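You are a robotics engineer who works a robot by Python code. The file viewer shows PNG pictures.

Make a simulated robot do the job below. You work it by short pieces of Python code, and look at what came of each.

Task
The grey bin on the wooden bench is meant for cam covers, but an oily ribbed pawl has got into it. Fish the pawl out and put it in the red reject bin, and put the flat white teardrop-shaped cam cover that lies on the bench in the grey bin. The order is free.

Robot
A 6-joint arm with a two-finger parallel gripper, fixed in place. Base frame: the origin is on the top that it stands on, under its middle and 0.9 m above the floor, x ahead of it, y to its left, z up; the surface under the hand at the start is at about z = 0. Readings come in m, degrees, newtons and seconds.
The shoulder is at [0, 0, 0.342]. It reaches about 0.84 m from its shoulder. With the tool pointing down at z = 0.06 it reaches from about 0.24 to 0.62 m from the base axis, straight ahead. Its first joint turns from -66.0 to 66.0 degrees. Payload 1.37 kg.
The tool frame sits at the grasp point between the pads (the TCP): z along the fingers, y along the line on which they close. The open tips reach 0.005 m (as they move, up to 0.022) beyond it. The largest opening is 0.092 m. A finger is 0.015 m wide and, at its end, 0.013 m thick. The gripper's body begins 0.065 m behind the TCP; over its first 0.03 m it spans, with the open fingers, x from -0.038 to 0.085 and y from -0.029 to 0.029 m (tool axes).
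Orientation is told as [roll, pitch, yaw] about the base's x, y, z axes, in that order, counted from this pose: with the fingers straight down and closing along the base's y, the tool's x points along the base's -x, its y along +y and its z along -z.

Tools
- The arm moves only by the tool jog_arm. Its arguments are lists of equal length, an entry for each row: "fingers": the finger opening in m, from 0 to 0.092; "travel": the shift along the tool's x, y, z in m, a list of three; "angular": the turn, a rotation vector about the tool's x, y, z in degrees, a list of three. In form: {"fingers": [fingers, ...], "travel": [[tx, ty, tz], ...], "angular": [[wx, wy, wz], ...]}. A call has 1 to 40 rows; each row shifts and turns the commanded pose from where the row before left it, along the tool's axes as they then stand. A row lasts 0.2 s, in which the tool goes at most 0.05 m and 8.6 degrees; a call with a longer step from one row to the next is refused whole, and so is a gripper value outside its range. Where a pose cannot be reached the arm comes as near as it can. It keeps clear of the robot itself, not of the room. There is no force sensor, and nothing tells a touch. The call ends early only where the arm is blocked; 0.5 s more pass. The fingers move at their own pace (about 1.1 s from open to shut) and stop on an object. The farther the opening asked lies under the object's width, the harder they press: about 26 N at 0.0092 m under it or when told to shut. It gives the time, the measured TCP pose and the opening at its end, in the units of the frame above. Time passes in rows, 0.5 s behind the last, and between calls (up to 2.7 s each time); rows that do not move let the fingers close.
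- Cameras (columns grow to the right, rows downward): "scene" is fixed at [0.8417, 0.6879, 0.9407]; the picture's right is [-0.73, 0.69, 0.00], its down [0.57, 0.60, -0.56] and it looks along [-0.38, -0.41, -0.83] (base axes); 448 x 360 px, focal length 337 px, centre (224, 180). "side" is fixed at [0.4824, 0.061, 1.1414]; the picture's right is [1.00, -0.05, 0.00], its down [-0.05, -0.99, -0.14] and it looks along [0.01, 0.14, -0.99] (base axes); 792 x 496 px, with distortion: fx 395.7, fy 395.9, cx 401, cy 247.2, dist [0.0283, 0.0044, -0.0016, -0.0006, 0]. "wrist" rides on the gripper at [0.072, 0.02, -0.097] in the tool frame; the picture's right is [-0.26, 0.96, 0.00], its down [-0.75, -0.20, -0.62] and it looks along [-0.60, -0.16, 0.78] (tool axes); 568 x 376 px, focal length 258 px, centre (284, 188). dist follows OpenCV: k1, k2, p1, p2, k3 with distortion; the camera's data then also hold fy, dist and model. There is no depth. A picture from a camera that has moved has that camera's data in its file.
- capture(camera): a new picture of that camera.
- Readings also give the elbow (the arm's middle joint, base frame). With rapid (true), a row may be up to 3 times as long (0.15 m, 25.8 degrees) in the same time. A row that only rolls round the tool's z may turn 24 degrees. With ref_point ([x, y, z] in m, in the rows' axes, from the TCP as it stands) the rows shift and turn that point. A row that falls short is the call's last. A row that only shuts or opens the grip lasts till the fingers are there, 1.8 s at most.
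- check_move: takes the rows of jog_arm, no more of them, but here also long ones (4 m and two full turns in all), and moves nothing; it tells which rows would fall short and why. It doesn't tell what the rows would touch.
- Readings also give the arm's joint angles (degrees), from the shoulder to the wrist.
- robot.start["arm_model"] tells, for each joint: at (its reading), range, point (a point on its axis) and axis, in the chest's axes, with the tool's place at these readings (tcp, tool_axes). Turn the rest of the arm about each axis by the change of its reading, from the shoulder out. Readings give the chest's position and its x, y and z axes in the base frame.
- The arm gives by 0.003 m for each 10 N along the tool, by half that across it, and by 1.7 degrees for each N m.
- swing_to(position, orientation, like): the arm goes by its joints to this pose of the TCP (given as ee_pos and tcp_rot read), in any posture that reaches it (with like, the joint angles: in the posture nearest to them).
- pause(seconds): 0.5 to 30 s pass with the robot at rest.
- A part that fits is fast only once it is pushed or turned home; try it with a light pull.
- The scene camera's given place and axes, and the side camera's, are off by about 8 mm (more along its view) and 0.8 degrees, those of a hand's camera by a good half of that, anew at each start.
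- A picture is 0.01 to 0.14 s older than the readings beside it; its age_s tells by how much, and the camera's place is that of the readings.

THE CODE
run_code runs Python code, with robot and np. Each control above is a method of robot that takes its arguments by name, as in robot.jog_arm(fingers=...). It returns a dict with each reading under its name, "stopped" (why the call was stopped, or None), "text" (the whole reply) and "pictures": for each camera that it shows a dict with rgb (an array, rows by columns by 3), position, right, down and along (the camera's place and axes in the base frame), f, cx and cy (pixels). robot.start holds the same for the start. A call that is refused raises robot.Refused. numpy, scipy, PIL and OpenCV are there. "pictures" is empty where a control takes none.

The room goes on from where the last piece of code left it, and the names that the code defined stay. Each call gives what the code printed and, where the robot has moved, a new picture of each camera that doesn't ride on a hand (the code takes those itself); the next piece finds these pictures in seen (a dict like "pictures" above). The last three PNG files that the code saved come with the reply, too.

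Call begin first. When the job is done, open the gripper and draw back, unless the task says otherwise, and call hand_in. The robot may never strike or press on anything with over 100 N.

Request:
begin()

```text
The code runs in /workdir/runs/start0.
t: 0.0
ee_pos: [0.3129, 0.2065, 0.3881]
tcp_rot: [0.1, -0.1, 0.1]
width: 0.092
joint angles: [-33.5, 13.0, 0.0, 104.3, 0.0, 62.7, 33.4]
elbow: [0.0912, 0.0619, 0.6843]
chest position: [-0.0012, -0.0004, 0.3419]
chest axes: [[1.0, 0.0, 0.0], [0.0, 1.0, 0.0], [0.0, 0.0, 1.0]]
at 0 s; pictures: scene, side
```

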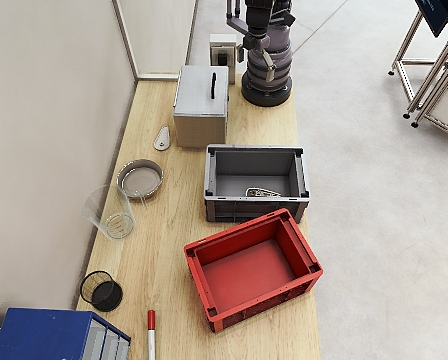

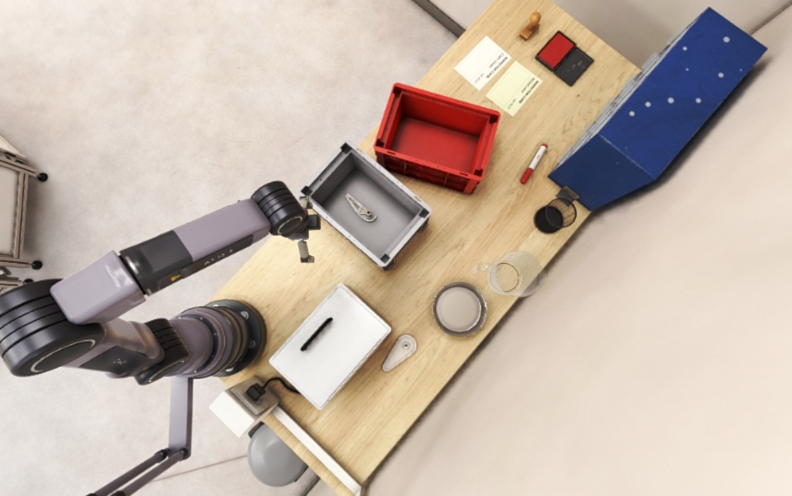

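```python
from PIL import Image
import cv2
print(robot.start.keys())
print(robot.start["arm_model"])
print(robot.start['text'])
for k,v in robot.start['pictures'].items():
    print(k,{a:b for a,b in v.items() if a!='rgb'})
r=robot.capture(camera="wrist")
print(r.keys(), r['text'])
w=r['pictures']['wrist']
print({a:b for a,b in w.items() if a!='rgb'})
def sv(rgb,name,s=2,box=None):
    im=Image.fromarray(np.asarray(rgb).astype(np.uint8))
    if box: im=im.crop(box)
    im=im.resize((int(im.width*s),int(im.height*s)),Image.LANCZOS)
    im.save(name)
sv(w['rgb'],'w.png',2)
sv(robot.start['pictures']['side']['rgb'],'s.png',4,(260,70,540,420))
sv(robot.start['pictures']['scene']['rgb'],'c.png',4,(100,50,340,340))
```

```text
dict_keys(['stopped', 'text', 't', 'ee_pos', 'tcp_rot', 'width', 'joint angles', 'elbow', 'chest position', 'chest axes', 'pictures', 'arm_model'])
{'at': [-33.47, 12.95, 0.0, 104.32, 0.02, 62.65, 33.39], 'range': [[-64.0, 64.0], [-84.0, 118.0], [0.0, 0.0], [2.0, 147.0], [-164.0, 164.0], [-115.0, 115.0], [-172.0, 172.0]], 'point': [[0.0, 0.0, -0.122], [0.0, 0.0, 0.0], [0.0201, 0.0133, 0.1048], [0.0918, 0.0607, 0.3425], [0.1702, 0.1126, 0.3283], [0.3122, 0.2064, 0.2405], [0.3123, 0.2065, 0.1725]], 'axis': [[0.0, 0.0, -1.0], [-0.5515, 0.8341, 0.0], [0.0, 0.0, 0.0], [-0.5515, 0.8341, 0.0], [0.7414, 0.4902, -0.4582], [-0.5514, 0.8342, 0.0003], [0.001, 0.001, -1.0]], 'slides': [False, False, False, False, False, False, False], 'tcp': [0.3124, 0.2066, 0.0465], 'tool_axes': [[-1.0, -0.0013, -0.001], [-0.0013, 1.0, 0.001], [0.001, 0.001, -1.0]]}
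t: 0.0
ee_pos: [0.3129, 0.2065, 0.3881]
tcp_rot: [0.1, -0.1, 0.1]
width: 0.092
joint angles: [-33.5, 13.0, 0.0, 104.3, 0.0, 62.7, 33.4]
elbow: [0.0912, 0.0619, 0.6843]
chest position: [-0.0012, -0.0004, 0.3419]
chest axes: [[1.0, 0.0, 0.0], [0.0, 1.0, 0.0], [0.0, 0.0, 1.0]]
scene {'position': array([0.8417, 0.6879, 0.9407]), 'right': array([-0.7283,  0.6852,  0.    ]), 'down': array([ 0.5672,  0.6028, -0.5612]), 'along': array([-0.3845, -0.4087, -0.8277]), 'f': 337.3, 'cx': 224.0, 'cy': 180.0, 'age_s': 0.046}
wrist {'position': array([0.2415, 0.2254, 0.4857]), 'right': array([2.607e-01, 9.654e-01, 7.000e-04]), 'down': array([ 0.7531, -0.2039,  0.6254]), 'along': array([ 0.604 , -0.1625, -0.7802]), 'f': 258.0, 'cx': 284.0, 'cy': 188.0, 'age_s': 0.015}
side {'position': array([0.4824, 0.061 , 1.1414]), 'right': array([ 0.9986, -0.0535,  0.    ]), 'down': array([-0.053 , -0.9884, -0.1426]), 'along': array([ 0.0076,  0.1424, -0.9898]), 'f': 395.7, 'cx': 401.0, 'cy': 247.2, 'fy': 395.9, 'dist': array([ 0.0283,  0.0044, -0.0016, -0.0006,  0.    ]), 'model': 'radial', 'age_s': 0.023}
dict_keys(['stopped', 'text', 'taken', 'pictures']) taken
{'position': array([0.2415, 0.2254, 0.4857]), 'right': array([2.607e-01, 9.654e-01, 7.000e-04]), 'down': array([ 0.7531, -0.2039,  0.6254]), 'along': array([ 0.604 , -0.1625, -0.7802]), 'f': 258.0, 'cx': 284.0, 'cy': 188.0, 'age_s': 0.015}
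at 0 s; pictures: w.png, s.png, c.png
```

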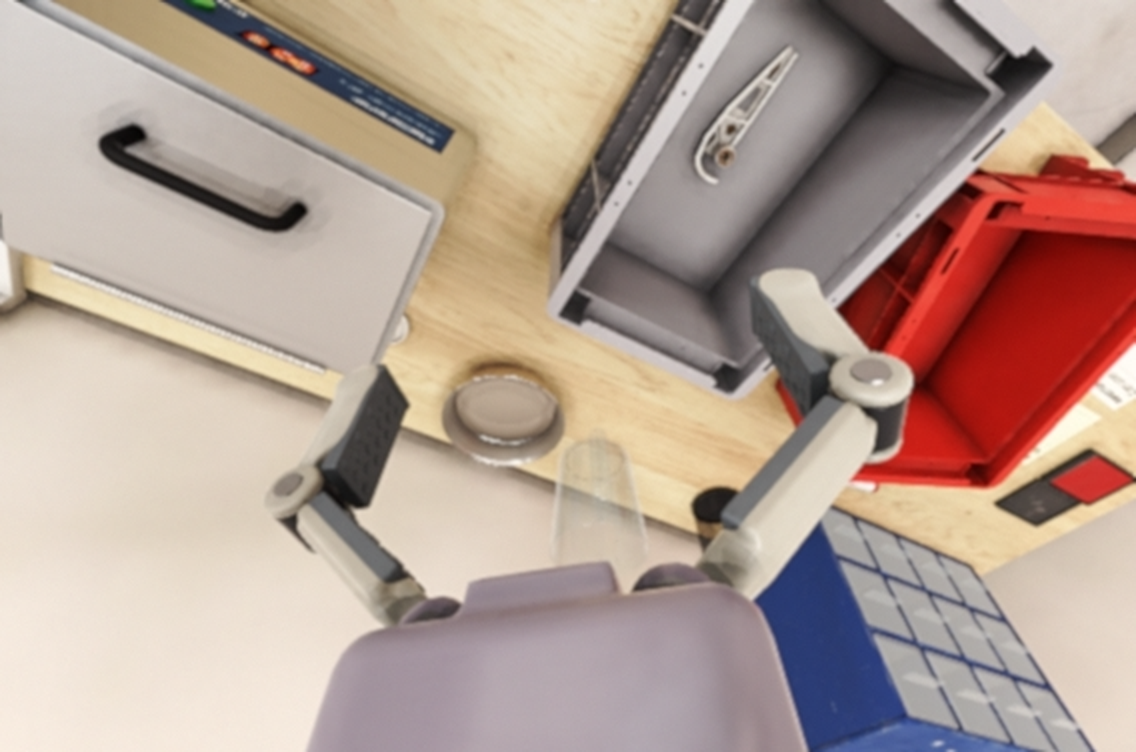

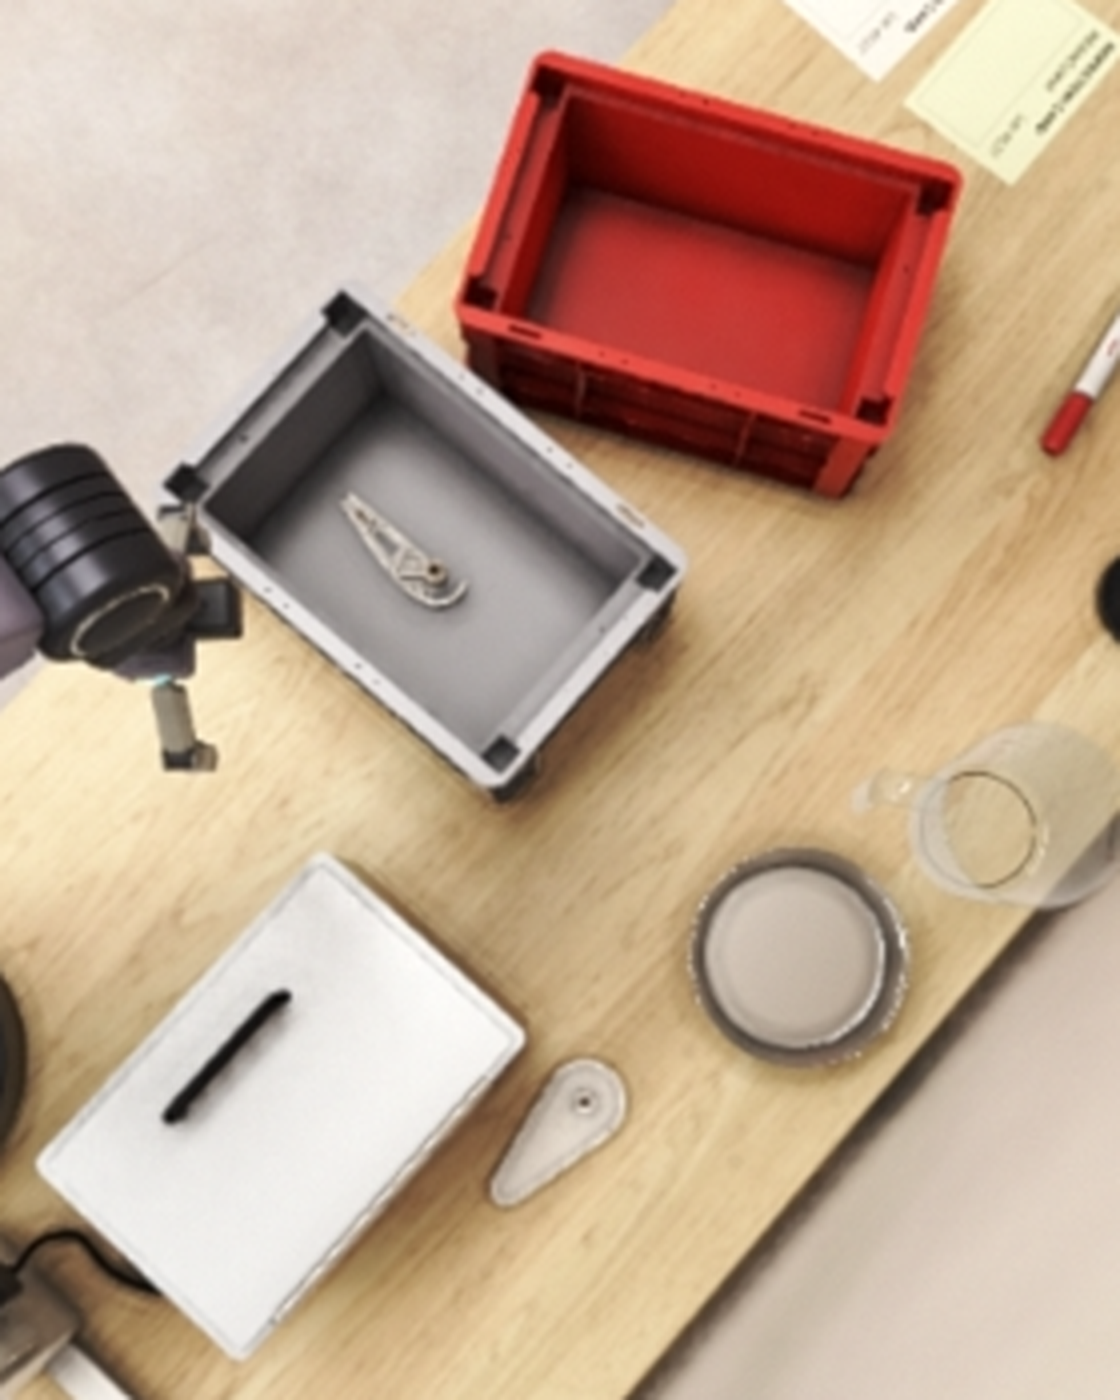

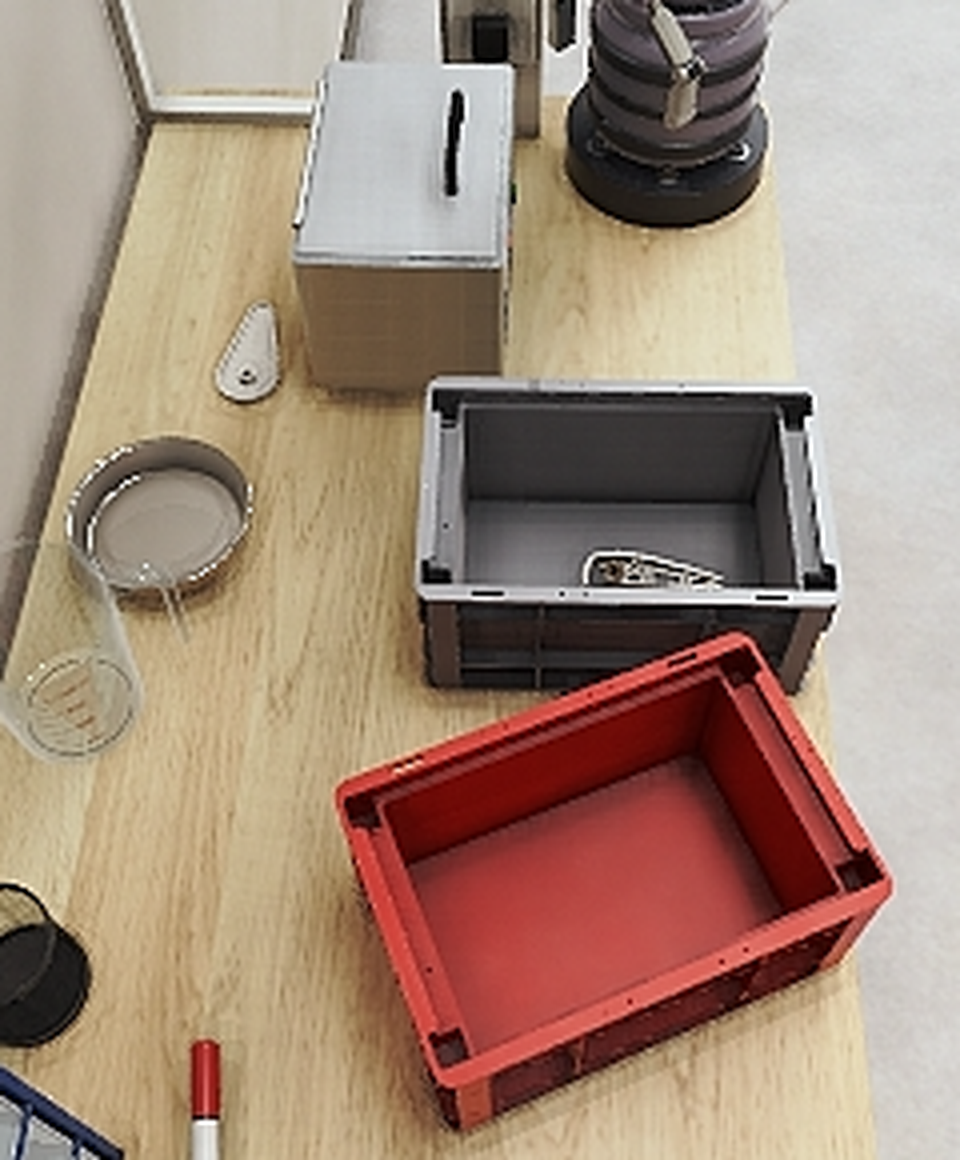

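```python
from scipy.spatial.transform import Rotation as Rot
R0=np.diag([-1.,1,-1])
def Rof(rpy): return Rot.from_euler('xyz',rpy,degrees=True).as_matrix()@R0
def rpyof(R): return Rot.from_matrix(R@R0.T).as_euler('xyz',degrees=True)
def ray(c,u,v):
    fy=c.get('fy',c['f'])
    if 'dist' in c:
        K=np.array([[c['f'],0,c['cx']],[0,fy,c['cy']],[0,0,1.]])
        x,y=cv2.undistortPoints(np.array([[[u,v]]],float),K,np.array(c['dist'],float))[0,0]
    else:
        x,y=(u-c['cx'])/c['f'],(v-c['cy'])/fy
    d=x*np.array(c['right'])+y*np.array(c['down'])+np.array(c['along'])
    return np.array(c['position']),d/np.linalg.norm(d)
def onz(c,u,v,z=0):
    o,d=ray(c,u,v); return o+d*(z-o[2])/d[2]
def proj(c,p):
    q=np.array(p)-np.array(c['position'])
    x,y,z=q@c['right'],q@c['down'],q@c['along']
    x/=z;y/=z
    if 'dist' in c:
        k1,k2,p1,p2,k3=c['dist'];r2=x*x+y*y
        g=1+k1*r2+k2*r2*r2+k3*r2**3
        x,y=x*g+2*p1*x*y+p2*(r2+2*x*x),y*g+p1*(r2+2*y*y)+2*p2*x*y
    return np.array([c['cx']+c['f']*x,c['cy']+c.get('fy',c['f'])*y])
def tri(obs):
    A=np.zeros((3,3));b=np.zeros(3);rs=[]
    for c,u,v in obs:
        o,d=ray(c,u,v);M=np.eye(3)-np.outer(d,d);A+=M;b+=M@o;rs.append((o,M))
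    p=np.linalg.solve(A,b)
    return p,[round(float(np.linalg.norm(M@(p-o))),4) for o,M in rs]
np.set_printoptions(precision=4,suppress=True)
S0=robot.start['pictures']['side'];C0=robot.start['pictures']['scene'];W0=w
s=lambda x,y:(S0,260+x/4,70+y/4)
c=lambda x,y:(C0,100+x/4,50+y/4)
ww=lambda x,y:(W0,x/2,y/2)
pts={
'grey near-base right':[s(497,790),c(428,380),ww(549,312)],
'grey far right':[s(688,560),c(416,598),ww(738,398)],
'grey far left':[s(345,284),c(842,602),ww(1056,62)],
'grey near left':[s(160,480),c(816,388)],
'red a':[s(455,312),c(742,630)],
'red b':[s(888,442),c(334,787)],
'red c':[s(964,172),c(446,1090)],
'red d':[s(540,50),c(893,888)],
'pawl boss':[s(436,572),c(612,573),ww(725,157)],
'pawl tip':[s(347,497),ww(793,50)],
'cover hole':[s(585,1102),c(247,378)],
'cover tip':[s(497,1204),c(264,300)],
'box a':[s(323,852),c(506,268),ww(443,205)],
'box b':[s(527,1040),c(294,262)],
'box c':[s(238,1360),c(326,62)],
'box d':[s(36,1163),c(514,66)],
}
for k,o in pts.items(): print(k,*tri(o))
```

```text
grey near-base right [0.4353 0.1606 0.1515] [0.0117, 0.0137, 0.0026]
grey far right [0.5662 0.2977 0.1463] [0.0088, 0.012, 0.0061]
grey far left [0.355  0.4981 0.1379] [0.0052, 0.014, 0.0101]
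grey near left [0.2298 0.3725 0.1543] [0.0114, 0.0114]
red a [0.4263 0.4728 0.1555] [0.0086, 0.0086]
red b [0.6972 0.3707 0.1555] [0.0119, 0.0119]
red c [0.7634 0.5501 0.1547] [0.0102, 0.0102]
red d [0.4926 0.65   0.156 ] [0.0069, 0.0069]
pawl boss [0.3971 0.3282 0.0285] [0.0078, 0.0149, 0.0083]
pawl tip [0.3402 0.3871 0.0056] [0.0033, 0.0033]
cover hole [ 0.4784 -0.0457  0.0092] [0.0146, 0.0146]
cover tip [ 0.4124 -0.1089  0.013 ] [0.0168, 0.0168]
box a [0.3291 0.1281 0.1757] [0.0125, 0.0181, 0.0064]
box b [0.4438 0.0091 0.1699] [0.0154, 0.0154]
box c [ 0.268  -0.1642  0.1711] [0.0142, 0.0142]
box d [ 0.1494 -0.0461  0.1685] [0.0152, 0.0152]
at 0 s; pictures: none, as the robot has not moved
```

```python
st={'r':robot.start,'w':0.092}
def pose():
    r=st['r'];return np.array(r['ee_pos'],float),Rof(r['tcp_rot'])
def rows_to(p0,Ra,p1,Rb,step=0.03,astep=7,smooth=True):
    dp=np.array(p1)-p0; rv=Rot.from_matrix(Ra.T@Rb).as_rotvec()
    n=max(1,int(np.ceil(max(np.linalg.norm(dp)/step,np.degrees(np.linalg.norm(rv))/astep))))
    wts=np.ones(n)
    if smooth and n>=2: wts=np.r_[0.3,0.7,np.ones(max(0,n-2)),0.7,0.3]
    fr=np.r_[0,np.cumsum(wts)]/wts.sum()
    T=[];A=[]
    for a,b in zip(fr[:-1],fr[1:]):
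        Rc=Ra@Rot.from_rotvec(rv*a).as_matrix()
        T.append((Rc.T@(dp*(b-a))).tolist());A.append(np.degrees(rv*(b-a)).tolist())
    return T,A
def show(r):
    print('t',r['t'],'pos',r['ee_pos'],'rot',r['tcp_rot'],'w',r['width'],'q',r['joint angles'],'stopped',r['stopped'])
def goto(p,rpy=None,wd=None,step=0.03,astep=7,quiet=False):
    p0,Ra=pose(); Rb=Ra if rpy is None else Rof(rpy)
    if wd is not None: st['w']=wd
    T,A=rows_to(p0,Ra,p,Rb,step,astep)
    for i in range(0,len(T),40):
        t=T[i:i+40];a=A[i:i+40]
        r=robot.jog_arm(fingers=[st['w']]*len(t),travel=t,angular=a);st['r']=r
        if r['stopped']: print(r['text']);break
    if not quiet: show(r)
    return r
def check(p,rpy):
    p0,Ra=pose();T,A=rows_to(p0,Ra,p,Rof(rpy),0.045,8,False)
    r=robot.check_move(fingers=[st['w']]*len(T),travel=T,angular=A);print(r['text']);return r
def grip(wd,n=3):
    st['w']=wd
    r=robot.jog_arm(fingers=[wd]*n,travel=[[0,0,0]]*n,angular=[[0,0,0]]*n);st['r']=r;show(r);return r
views={}
def snap(name,s=2,save=True):
    r=robot.pause(seconds=0.5);st['r']=r
    c=robot.capture(camera='wrist')['pictures']['wrist']
    c['tp'],c['tR']=pose();c['width']=r['width'];views[name]=c
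    if save: sv(c['rgb'],name+'.png',s)
    return c
check([0.39,0.335,0.27],[0,0,-45])
goto([0.39,0.335,0.27],[0,0,-45]);snap('a1')
goto([0.39,0.335,0.27],[0,0,45]);snap('a2')
goto([0.39,0.335,0.27],[0,0,135]);snap('a3')
```

```text
every row is in reach
t 2.3 pos [0.3893, 0.336, 0.269] rot [-0.1, -0.1, -45.0] w 0.092 q [-40.9, 41.7, 0.0, 81.0, -0.1, 57.4, 86.0] stopped None
t 6.1 pos [0.3904, 0.3342, 0.2718] rot [-0.1, -0.1, 44.9] w 0.092 q [-40.6, 41.4, 0.0, 81.1, 0.0, 57.5, -4.3] stopped None
t 10.1 pos [0.3895, 0.3352, 0.2706] rot [-0.1, -0.5, 135.1] w 0.092 q [-40.6, 41.4, 0.0, 81.3, 0.5, 57.2, -94.8] stopped None
at 11 s; pictures: scene, side, a1.png, a2.png, a3.png
```

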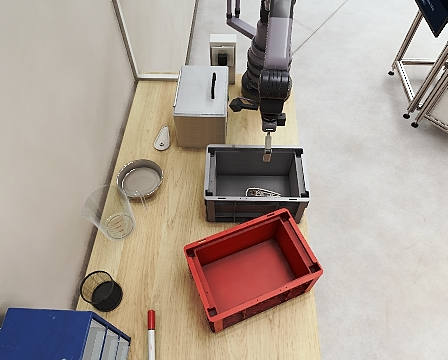

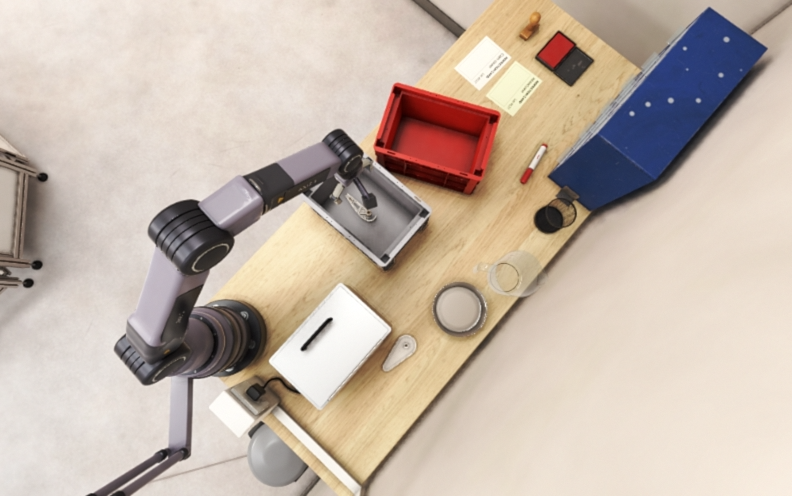

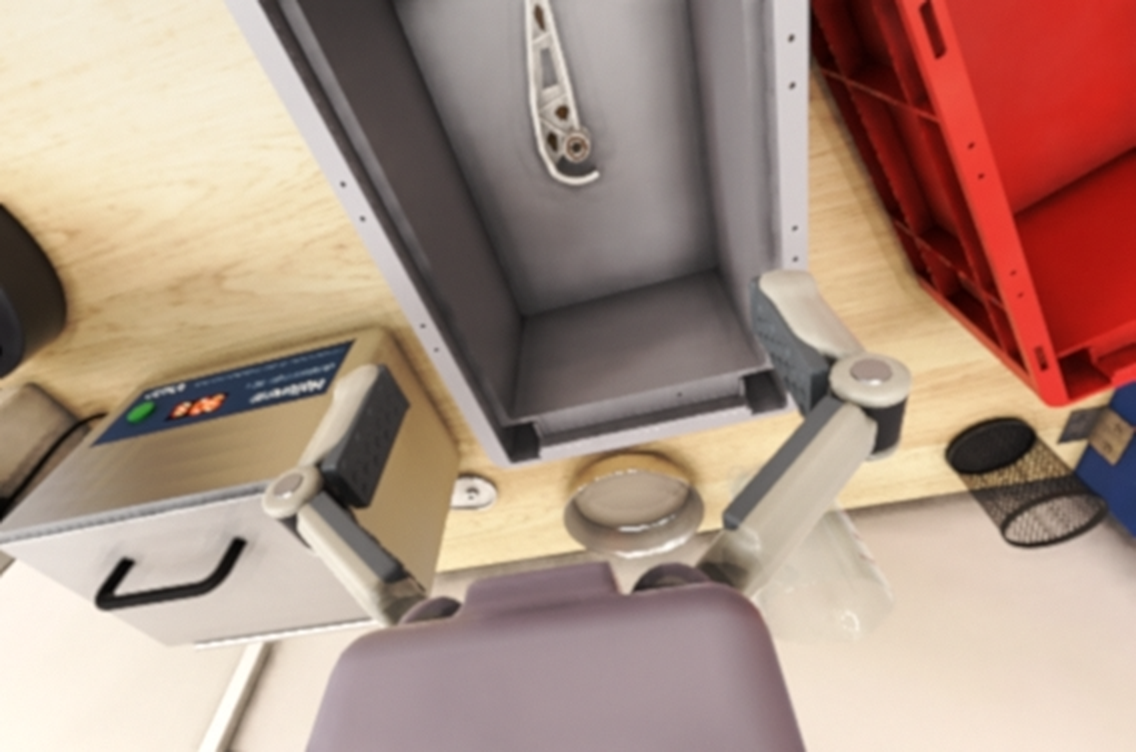

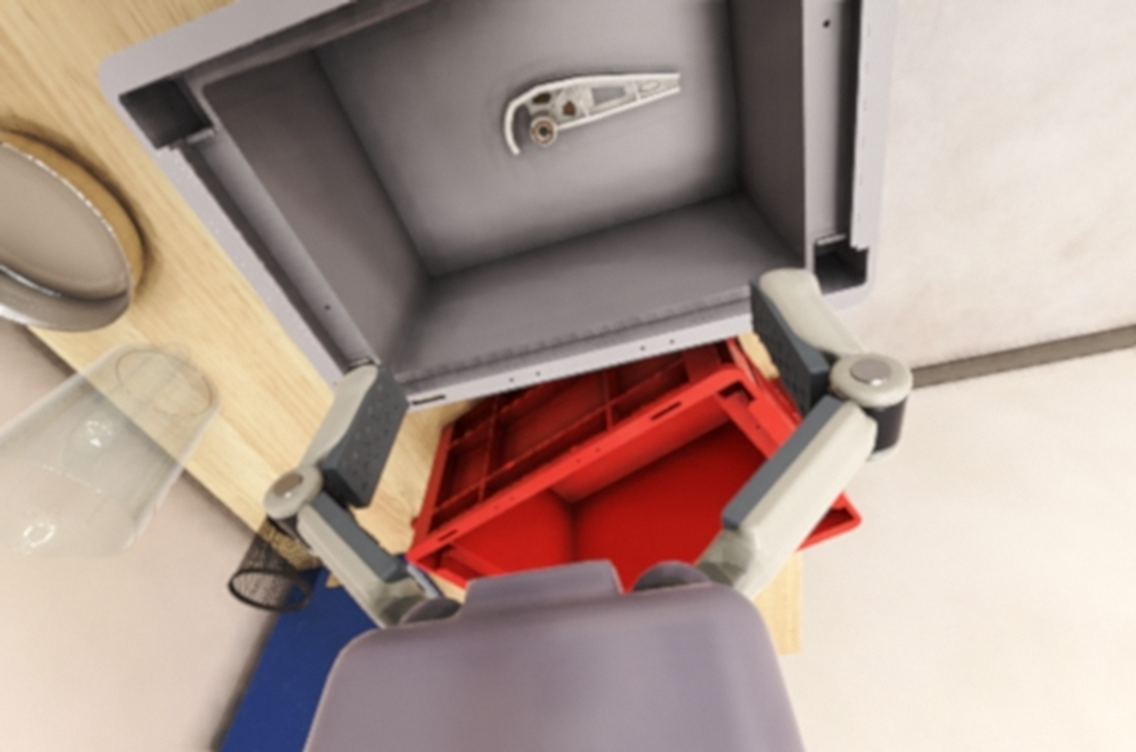

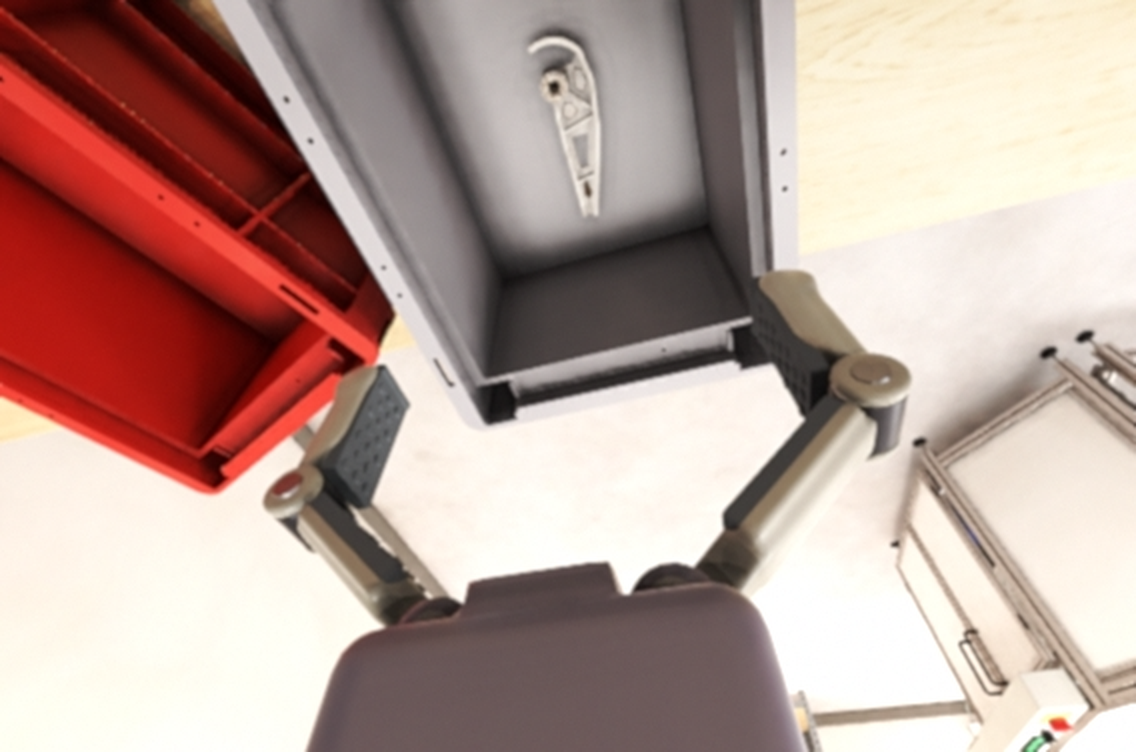

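```python
from scipy.optimize import least_squares
W0['tp']=np.array(robot.start['ee_pos']);W0['tR']=Rof(robot.start['tcp_rot']);views['w0']=W0
def refine(c,u,v,r=3):
    g=np.asarray(c['rgb']).astype(float)[:,:,0]
    for _ in range(2):
        x,y=int(round(u-0.5)),int(round(v-0.5))
        p=g[y-r:y+r+1,x-r:x+r+1]
        wgt=np.clip(np.median(p)-p-0.25*(np.median(p)-p.min()),0,None)
        yy,xx=np.mgrid[y-r:y+r+1,x-r:x+r+1]
        u,v=(wgt*xx).sum()/wgt.sum()+0.5,(wgt*yy).sum()/wgt.sum()+0.5
    return u,v
F={'f1':{'a1':(791,38),'a2':(672,341),'a3':(400,295)},
'f2':{'a1':(791,85),'a2':(642,347),'a3':(383,267)},
'f3':{'a1':(794,229),'a2':(538,373),'a3':(310,141)},
'f4':{'a1':(794,259),'a2':(511,379),'a3':(286,99)},
'n1':{'a1':(343,184),'a3':(784,189),'w0':(701,65)},
'n2':{'a1':(362,218),'a3':(783,152),'w0':(685,92)},
'n3':{'a1':(422,326),'w0':(630,183)},
'n4':{'a1':(436,350),'w0':(616,206)},
'r1':{'a1':(971,145),'a3':(196,223)},
'r2':{'a1':(981,176),'a3':(161,197)},
's1':{'a1':(680,394),'a2':(327,307)},
's2':{'a2':(827,23),'a3':(663,350)},
'boss':{'a1':(576,147),'a2':(543,130),'a3':(553,87),'w0':(725,157)}}
OBS={}
for k,d in F.items():
    OBS[k]={}
    for vn,(u,v) in d.items():
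        uv=refine(views[vn],u/2,v/2,2) if k!='boss' else (u/2,v/2)
        OBS[k][vn]=uv
    print(k,*tri([(views[vn],*uv) for vn,uv in OBS[k].items()]))
def corr(c,x):
    Rc=np.array([c['right'],c['down'],c['along']]).T
    Rc=Rc@Rot.from_rotvec(x[3:6]).as_matrix()
    d=dict(c);d['position']=np.array(c['position'])+c['tR']@x[:3]
    d['right'],d['down'],d['along']=Rc.T
    return d
def BA(OBS):
    keys=list(OBS);vns=sorted({v for d in OBS.values() for v in d})
    P0=np.array([tri([(views[vn],*uv) for vn,uv in OBS[k].items()])[0] for k in keys])
    def res(x):
        pv=x[6:6+6*len(vns)].reshape(-1,6)
        cs={vn:corr(views[vn],x[:6]+pv[i]) for i,vn in enumerate(vns)}
        P=x[6+6*len(vns):].reshape(-1,3);out=[x[:3]/0.004,x[3:6]/np.radians(0.5),(pv[:,:3]/0.0004).ravel(),(pv[:,3:]/np.radians(0.08)).ravel()]
        for k,p in zip(keys,P):
            for vn,uv in OBS[k].items(): out.append((proj(cs[vn],p)-uv)/0.3)
        return np.concatenate(out)
    so=least_squares(res,np.r_[np.zeros(6+6*len(vns)),P0.ravel()],loss='soft_l1',x_scale=0.001)
    cov=np.linalg.inv(so.jac.T@so.jac)
    print('he',so.x[:3],np.degrees(so.x[3:6]),'sd',np.sqrt(np.diag(cov))[:6],'rms px',0.3*np.sqrt(np.mean(so.fun[6+6*len(vns):]**2)))
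    return so.x[:6],dict(zip(keys,so.x[6+6*len(vns):].reshape(-1,3)))
HE,P=BA(OBS)
for k in P: print(k,P[k])
```

```text
f1 [0.4342 0.4215 0.1447] [0.0004, 0.0002, 0.0006]
f2 [0.4456 0.4107 0.1444] [0.0004, 0.0003, 0.0007]
f3 [0.4881 0.3698 0.1448] [0.0005, 0.0001, 0.0006]
f4 [0.4995 0.359  0.1448] [0.0006, 0.0002, 0.0008]
n1 [0.3067 0.2881 0.1431] [0.0007, 0.0015, 0.0009]
n2 [0.3181 0.2772 0.143 ] [0.0006, 0.0015, 0.001]
n3 [0.361  0.2353 0.1428] [0.0, 0.0]
n4 [0.3726 0.2239 0.1422] [0.0, 0.0]
r1 [0.5246 0.431  0.1446] [0.0005, 0.0005]
r2 [0.5393 0.4255 0.1448] [0.0006, 0.0006]
s1 [0.5145 0.2552 0.1299] [0.0002, 0.0002]
s2 [0.2924 0.3916 0.132 ] [0.0007, 0.0007]
boss [0.4039 0.3233 0.0199] [0.0011, 0.0004, 0.0021, 0.0009]
he [ 0.0012  0.0004 -0.    ] [-0.0651  0.0605  0.1461] sd [0.0008 0.0007 0.004  0.0028 0.0036 0.004 ] rms px 0.10490369016493319
f1 [0.4347 0.4228 0.142 ]
f2 [0.4463 0.4118 0.1418]
f3 [0.4894 0.3704 0.1418]
f4 [0.501  0.3594 0.1418]
n1 [0.306  0.2884 0.1419]
n2 [0.3175 0.2774 0.1419]
n3 [0.3607 0.2362 0.142 ]
n4 [0.3723 0.2247 0.1414]
r1 [0.5265 0.4324 0.1415]
r2 [0.5414 0.4268 0.1417]
s1 [0.5164 0.2544 0.1265]
s2 [0.2914 0.3918 0.1311]
boss [0.4037 0.3237 0.0182]
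at 11 s; pictures: none, as the robot has not moved
```

```python
def tilt(yaw,ax,deg): return rpyof(Rof([0,0,yaw])@Rot.from_euler(ax,deg,degrees=True).as_matrix())
goto([0.40,0.327,0.21],tilt(135,'y',25),wd=0.06);snap('b1')
goto([0.40,0.327,0.21],tilt(135,'x',20));snap('b2')
goto([0.40,0.327,0.21],tilt(135,'x',-20));snap('b3')
```

```text
t 12.2 pos [0.4006, 0.3277, 0.2087] rot [0.4, 25.3, 135.5] w 0.0597 q [-48.5, 48.8, 0.0, 84.5, -32.2, 53.1, -65.8] stopped None
t 14.5 pos [0.3996, 0.3261, 0.2116] rot [-20.3, 0.1, 134.8] w 0.0597 q [-38.4, 39.8, 0.0, 102.7, 7.3, 17.4, -103.0] stopped None
t 16.9 pos [0.3993, 0.3274, 0.2098] rot [20.0, -0.2, 134.8] w 0.0597 q [-39.8, 58.6, 0.0, 60.6, -1.5, 80.7, -94.6] stopped None
at 17 s; pictures: scene, side, b1.png, b2.png, b3.png
```

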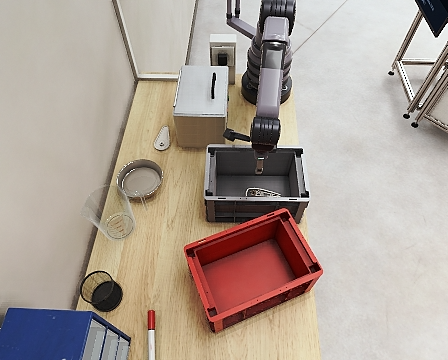

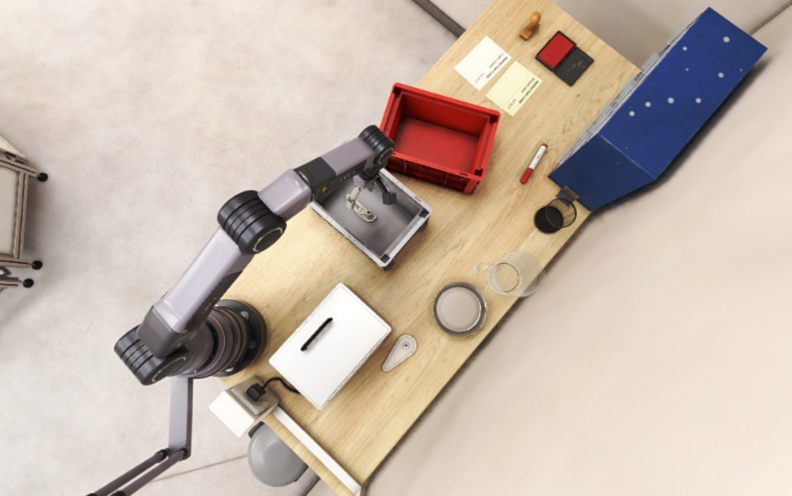

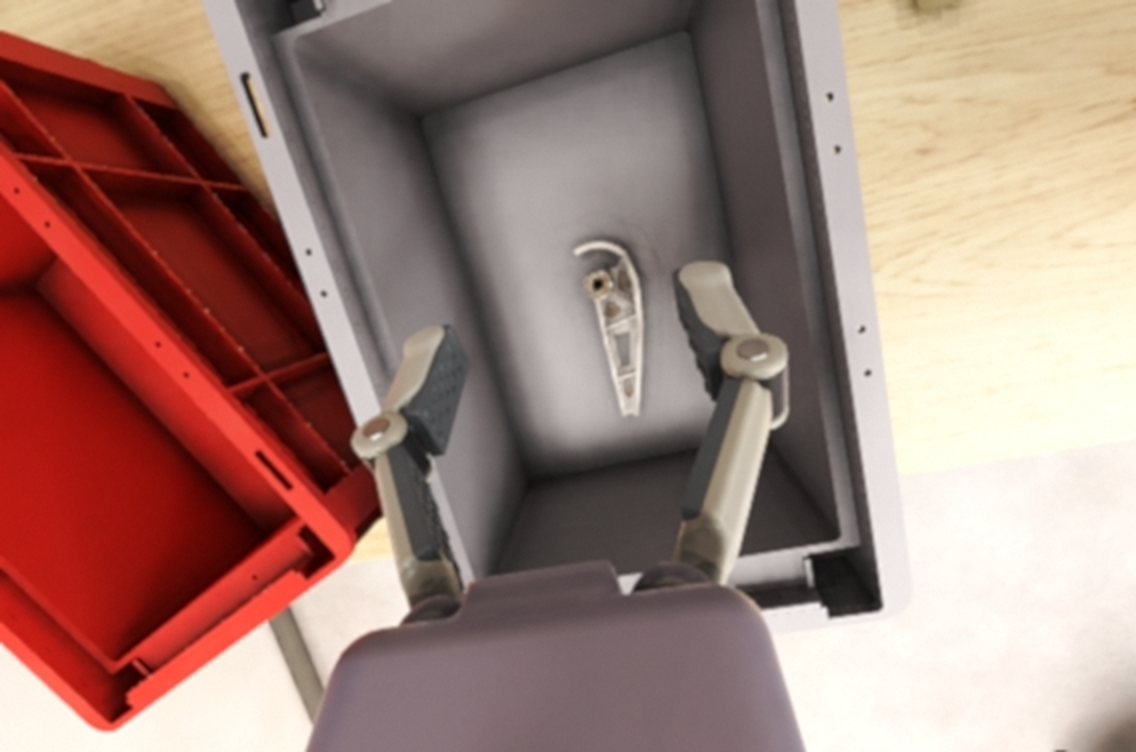

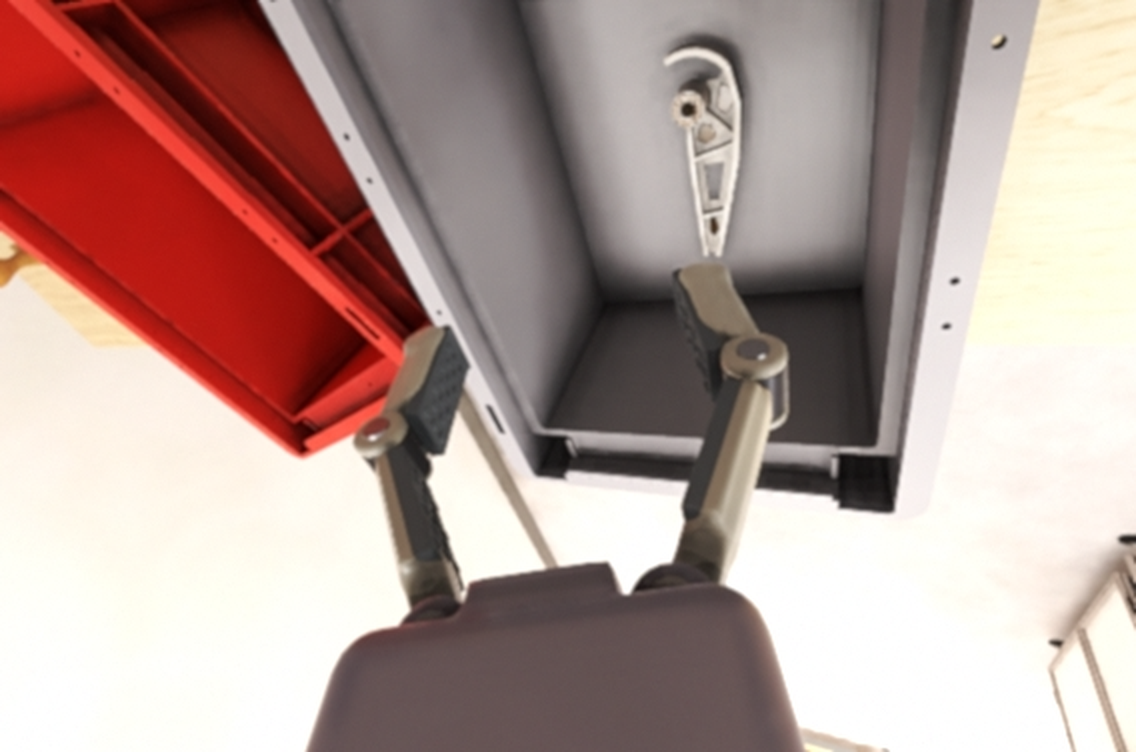

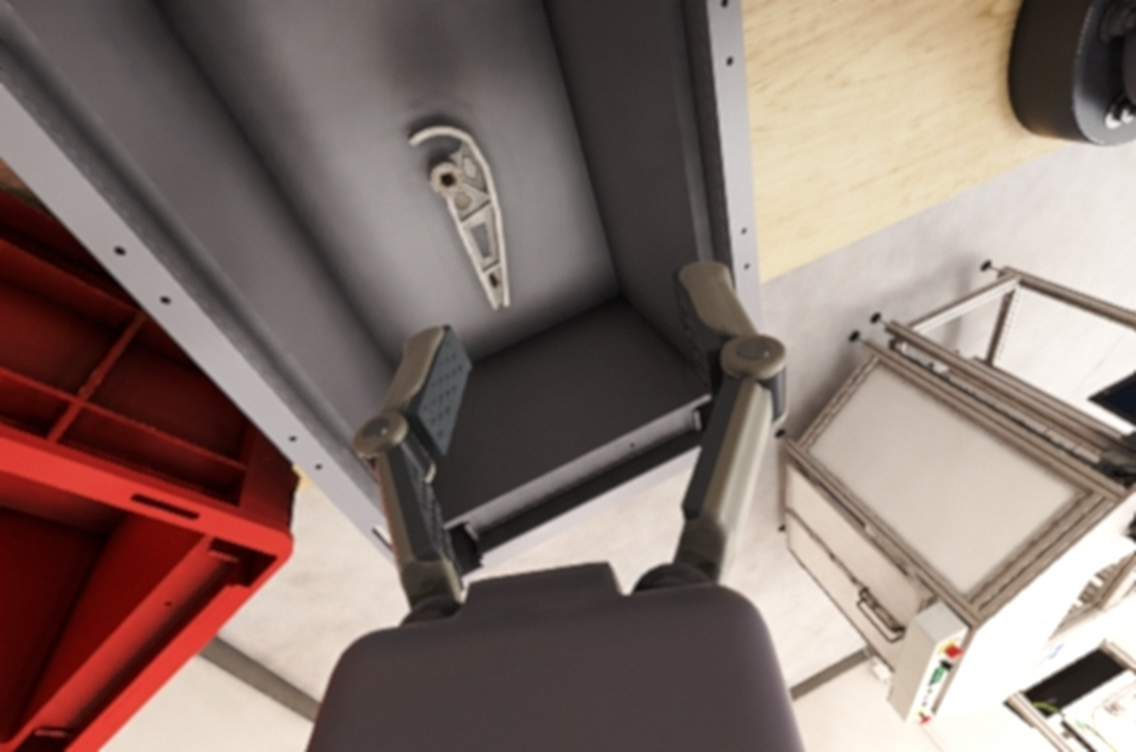

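```python
add={'b1':{'f4':(308,252),'f3':(323,294),'n4':(830,97),'n3':(837,149),'n2':(861,329),'n1':(868,373),'r2':(158,344),'r1':(187,374),'boss':(598,284)},
'b2':{'f4':(346,136),'f3':(369,181),'f2':(438,313),'n3':(998,41),'n2':(954,281),'n1':(946,326),'r2':(245,212),'r1':(275,240),'boss':(688,108)},
'b3':{'f4':(119,251),'f3':(165,300),'f2':(292,439),'f1':(318,467),'n3':(729,61),'n2':(744,231),'n1':(746,266),'s2':(632,445),'boss':(446,179)}}
for vn,d in add.items():
    for k,(u,v) in d.items():
        OBS[k][vn]=refine(views[vn],u/2,v/2,3 if k[0] in 'fn' and (k,vn)!=('f2','b2') else 2) if k!='boss' else (u/2,v/2)
HE,P=BA(OBS)
for k in P: print(k,P[k])
def V(n): return corr(views[n],HE)
def projN(c,Pn):
    q=Pn-np.array(c['position']);z=q@c['along']
    return c['cx']+c['f']*(q@c['right'])/z,c['cy']+c['f']*(q@c['down'])/z
def ortho(c,ctr,z,ang,size=(0.16,0.1),res=0.0002,grid=0.01):
    a=np.radians(ang);ex=np.array([np.cos(a),np.sin(a),0]);ey=np.array([-np.sin(a),np.cos(a),0])
    nx,ny=int(size[0]/res),int(size[1]/res)
    X,Y=np.meshgrid((np.arange(nx)-nx/2)*res,-(np.arange(ny)-ny/2)*res)
    Pn=np.array([ctr[0],ctr[1],z])+X[...,None]*ex+Y[...,None]*ey
    u,v=projN(c,Pn)
    im=cv2.remap(np.asarray(c['rgb']).astype(np.uint8),(u-0.5).astype(np.float32),(v-0.5).astype(np.float32),cv2.INTER_CUBIC)
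    if grid:
        g=int(round(grid/res))
        for i in range(-30,31):
            for j in range(-30,31):
                cv2.circle(im,(nx//2+i*g,ny//2+j*g),1 if (i or j) else 3,(0,0,255) if (i and j) else (255,0,0),-1)
    return im
ims=[ortho(V(n),(0.39,0.335),0.014,-45,(0.15,0.08)) for n in ['a2','b1','b2','b3','a1','a3']]
Image.fromarray(np.vstack([np.hstack(ims[i:i+2]) for i in (0,2,4)])).save('o.png')
# bin floor corners
for nm,o in {'floor far/tip':[('b1',527,480),('b2',603,301),('a2',742,193),('a3',501,278)],'floor near/tip':[('b2',862,289),('b3',621,298),('a3',709,227)],'floor far/hook':[('b1',421,118),('a2',430,276),('a1',720,268)],'floor near/hook':[('b1',689,30),('a1',524,316),('a2',313,48)]}.items():
    print(nm,*tri([(V(n),u/2,v/2) for n,u,v in o]))
```

```text
he [ 0.0019  0.0009 -0.0061] [-0.1713 -0.0549  0.2771] sd [0.0006 0.0005 0.0011 0.0017 0.0022 0.0028] rms px 0.13200396635732523
f1 [0.4349 0.4227 0.1479]
f2 [0.4464 0.4117 0.1477]
f3 [0.4895 0.37   0.1479]
f4 [0.501  0.359  0.1479]
n1 [0.3058 0.2887 0.1478]
n2 [0.3173 0.2776 0.1478]
n3 [0.3602 0.236  0.148 ]
n4 [0.3718 0.2248 0.1476]
r1 [0.5268 0.432  0.1476]
r2 [0.5416 0.4263 0.1477]
s1 [0.5161 0.2538 0.1325]
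s2 [0.2912 0.3927 0.1362]
boss [0.4036 0.3236 0.0248]
floor far/tip [0.3746 0.4675 0.0044] [0.0005, 0.0009, 0.0011, 0.0008]
floor near/tip [0.2587 0.351  0.0073] [0.0007, 0.001, 0.0003]
floor far/hook [0.5494 0.2968 0.0028] [0.0008, 0.001, 0.0013]
floor near/hook [0.4358 0.1806 0.0029] [0.0003, 0.0005, 0.0003]
at 17 s; pictures: o.png
```

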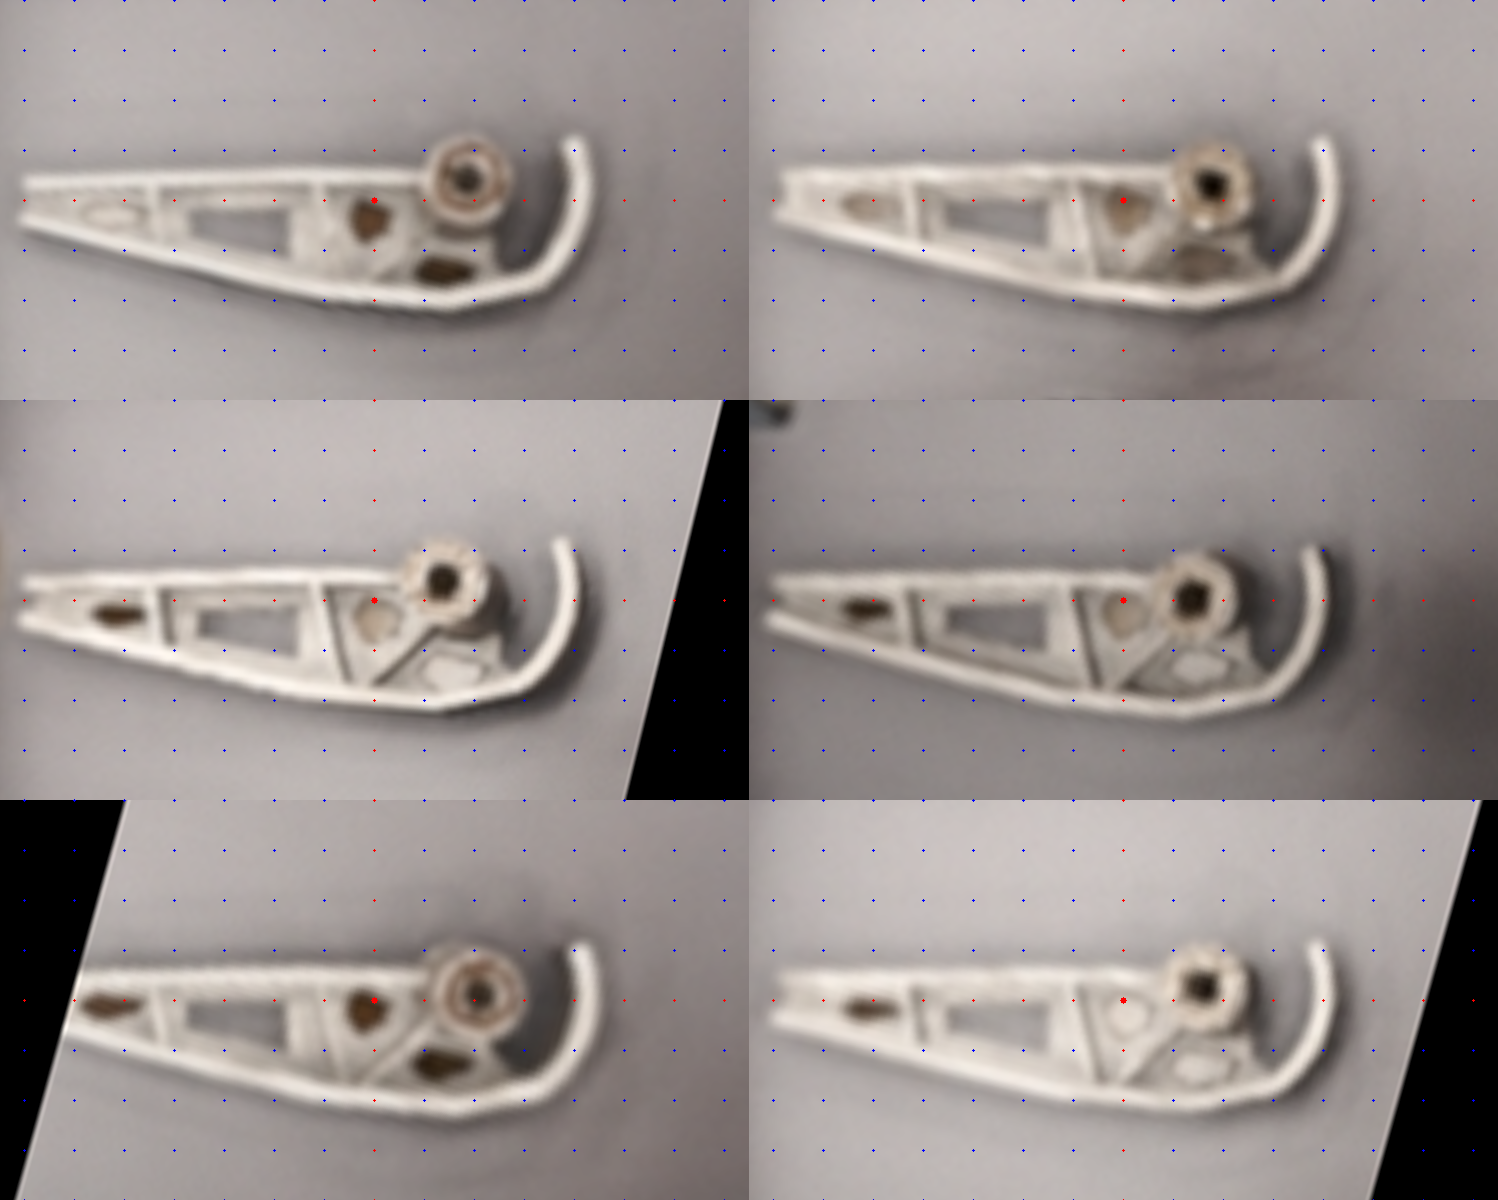

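```python
ex=np.array([np.cos(np.radians(-45)),np.sin(np.radians(-45)),0]);ey=np.array([-ex[1],ex[0],0])
G=np.array([0.39,0.335,0])+ex*(-0.002)+ey*(-0.007)
print(G)
goto([G[0],G[1],0.19],[0,0,133])
ims=[]
for wd in (0.0,0.028,0.045):
    grip(wd,6);cc=snap('g%d'%(wd*1000),save=False)
    ims.append(cv2.resize(np.asarray(cc['rgb'])[100:260,180:420],None,fx=4,fy=4,interpolation=cv2.INTER_CUBIC))
ims.append(cv2.resize(np.asarray(views['b1']['rgb'])[100:260,180:420],None,fx=4,fy=4,interpolation=cv2.INTER_CUBIC))
Image.fromarray(np.vstack([np.hstack(ims[:2]),np.hstack(ims[2:])])).save('g.png')
```

```text
[0.3836 0.3315 0.    ]
t 18.6 pos [0.3841, 0.3298, 0.1902] rot [0.2, 0.3, 133.2] w 0.0597 q [-40.8, 47.7, 0.0, 87.0, -0.4, 45.5, -92.1] stopped None
t 20.8 pos [0.3841, 0.3299, 0.1903] rot [0.2, 0.3, 133.2] w 0.0002 q [-40.8, 47.7, 0.0, 87.0, -0.4, 45.5, -92.1] stopped None
t 23.1 pos [0.3841, 0.3299, 0.1902] rot [0.2, 0.3, 133.2] w 0.0277 q [-40.8, 47.7, 0.0, 87.0, -0.4, 45.5, -92.1] stopped None
t 25.4 pos [0.3841, 0.3299, 0.1903] rot [0.2, 0.3, 133.2] w 0.0446 q [-40.8, 47.7, 0.0, 87.0, -0.4, 45.5, -92.1] stopped None
at 26 s; pictures: scene, side, g.png
```

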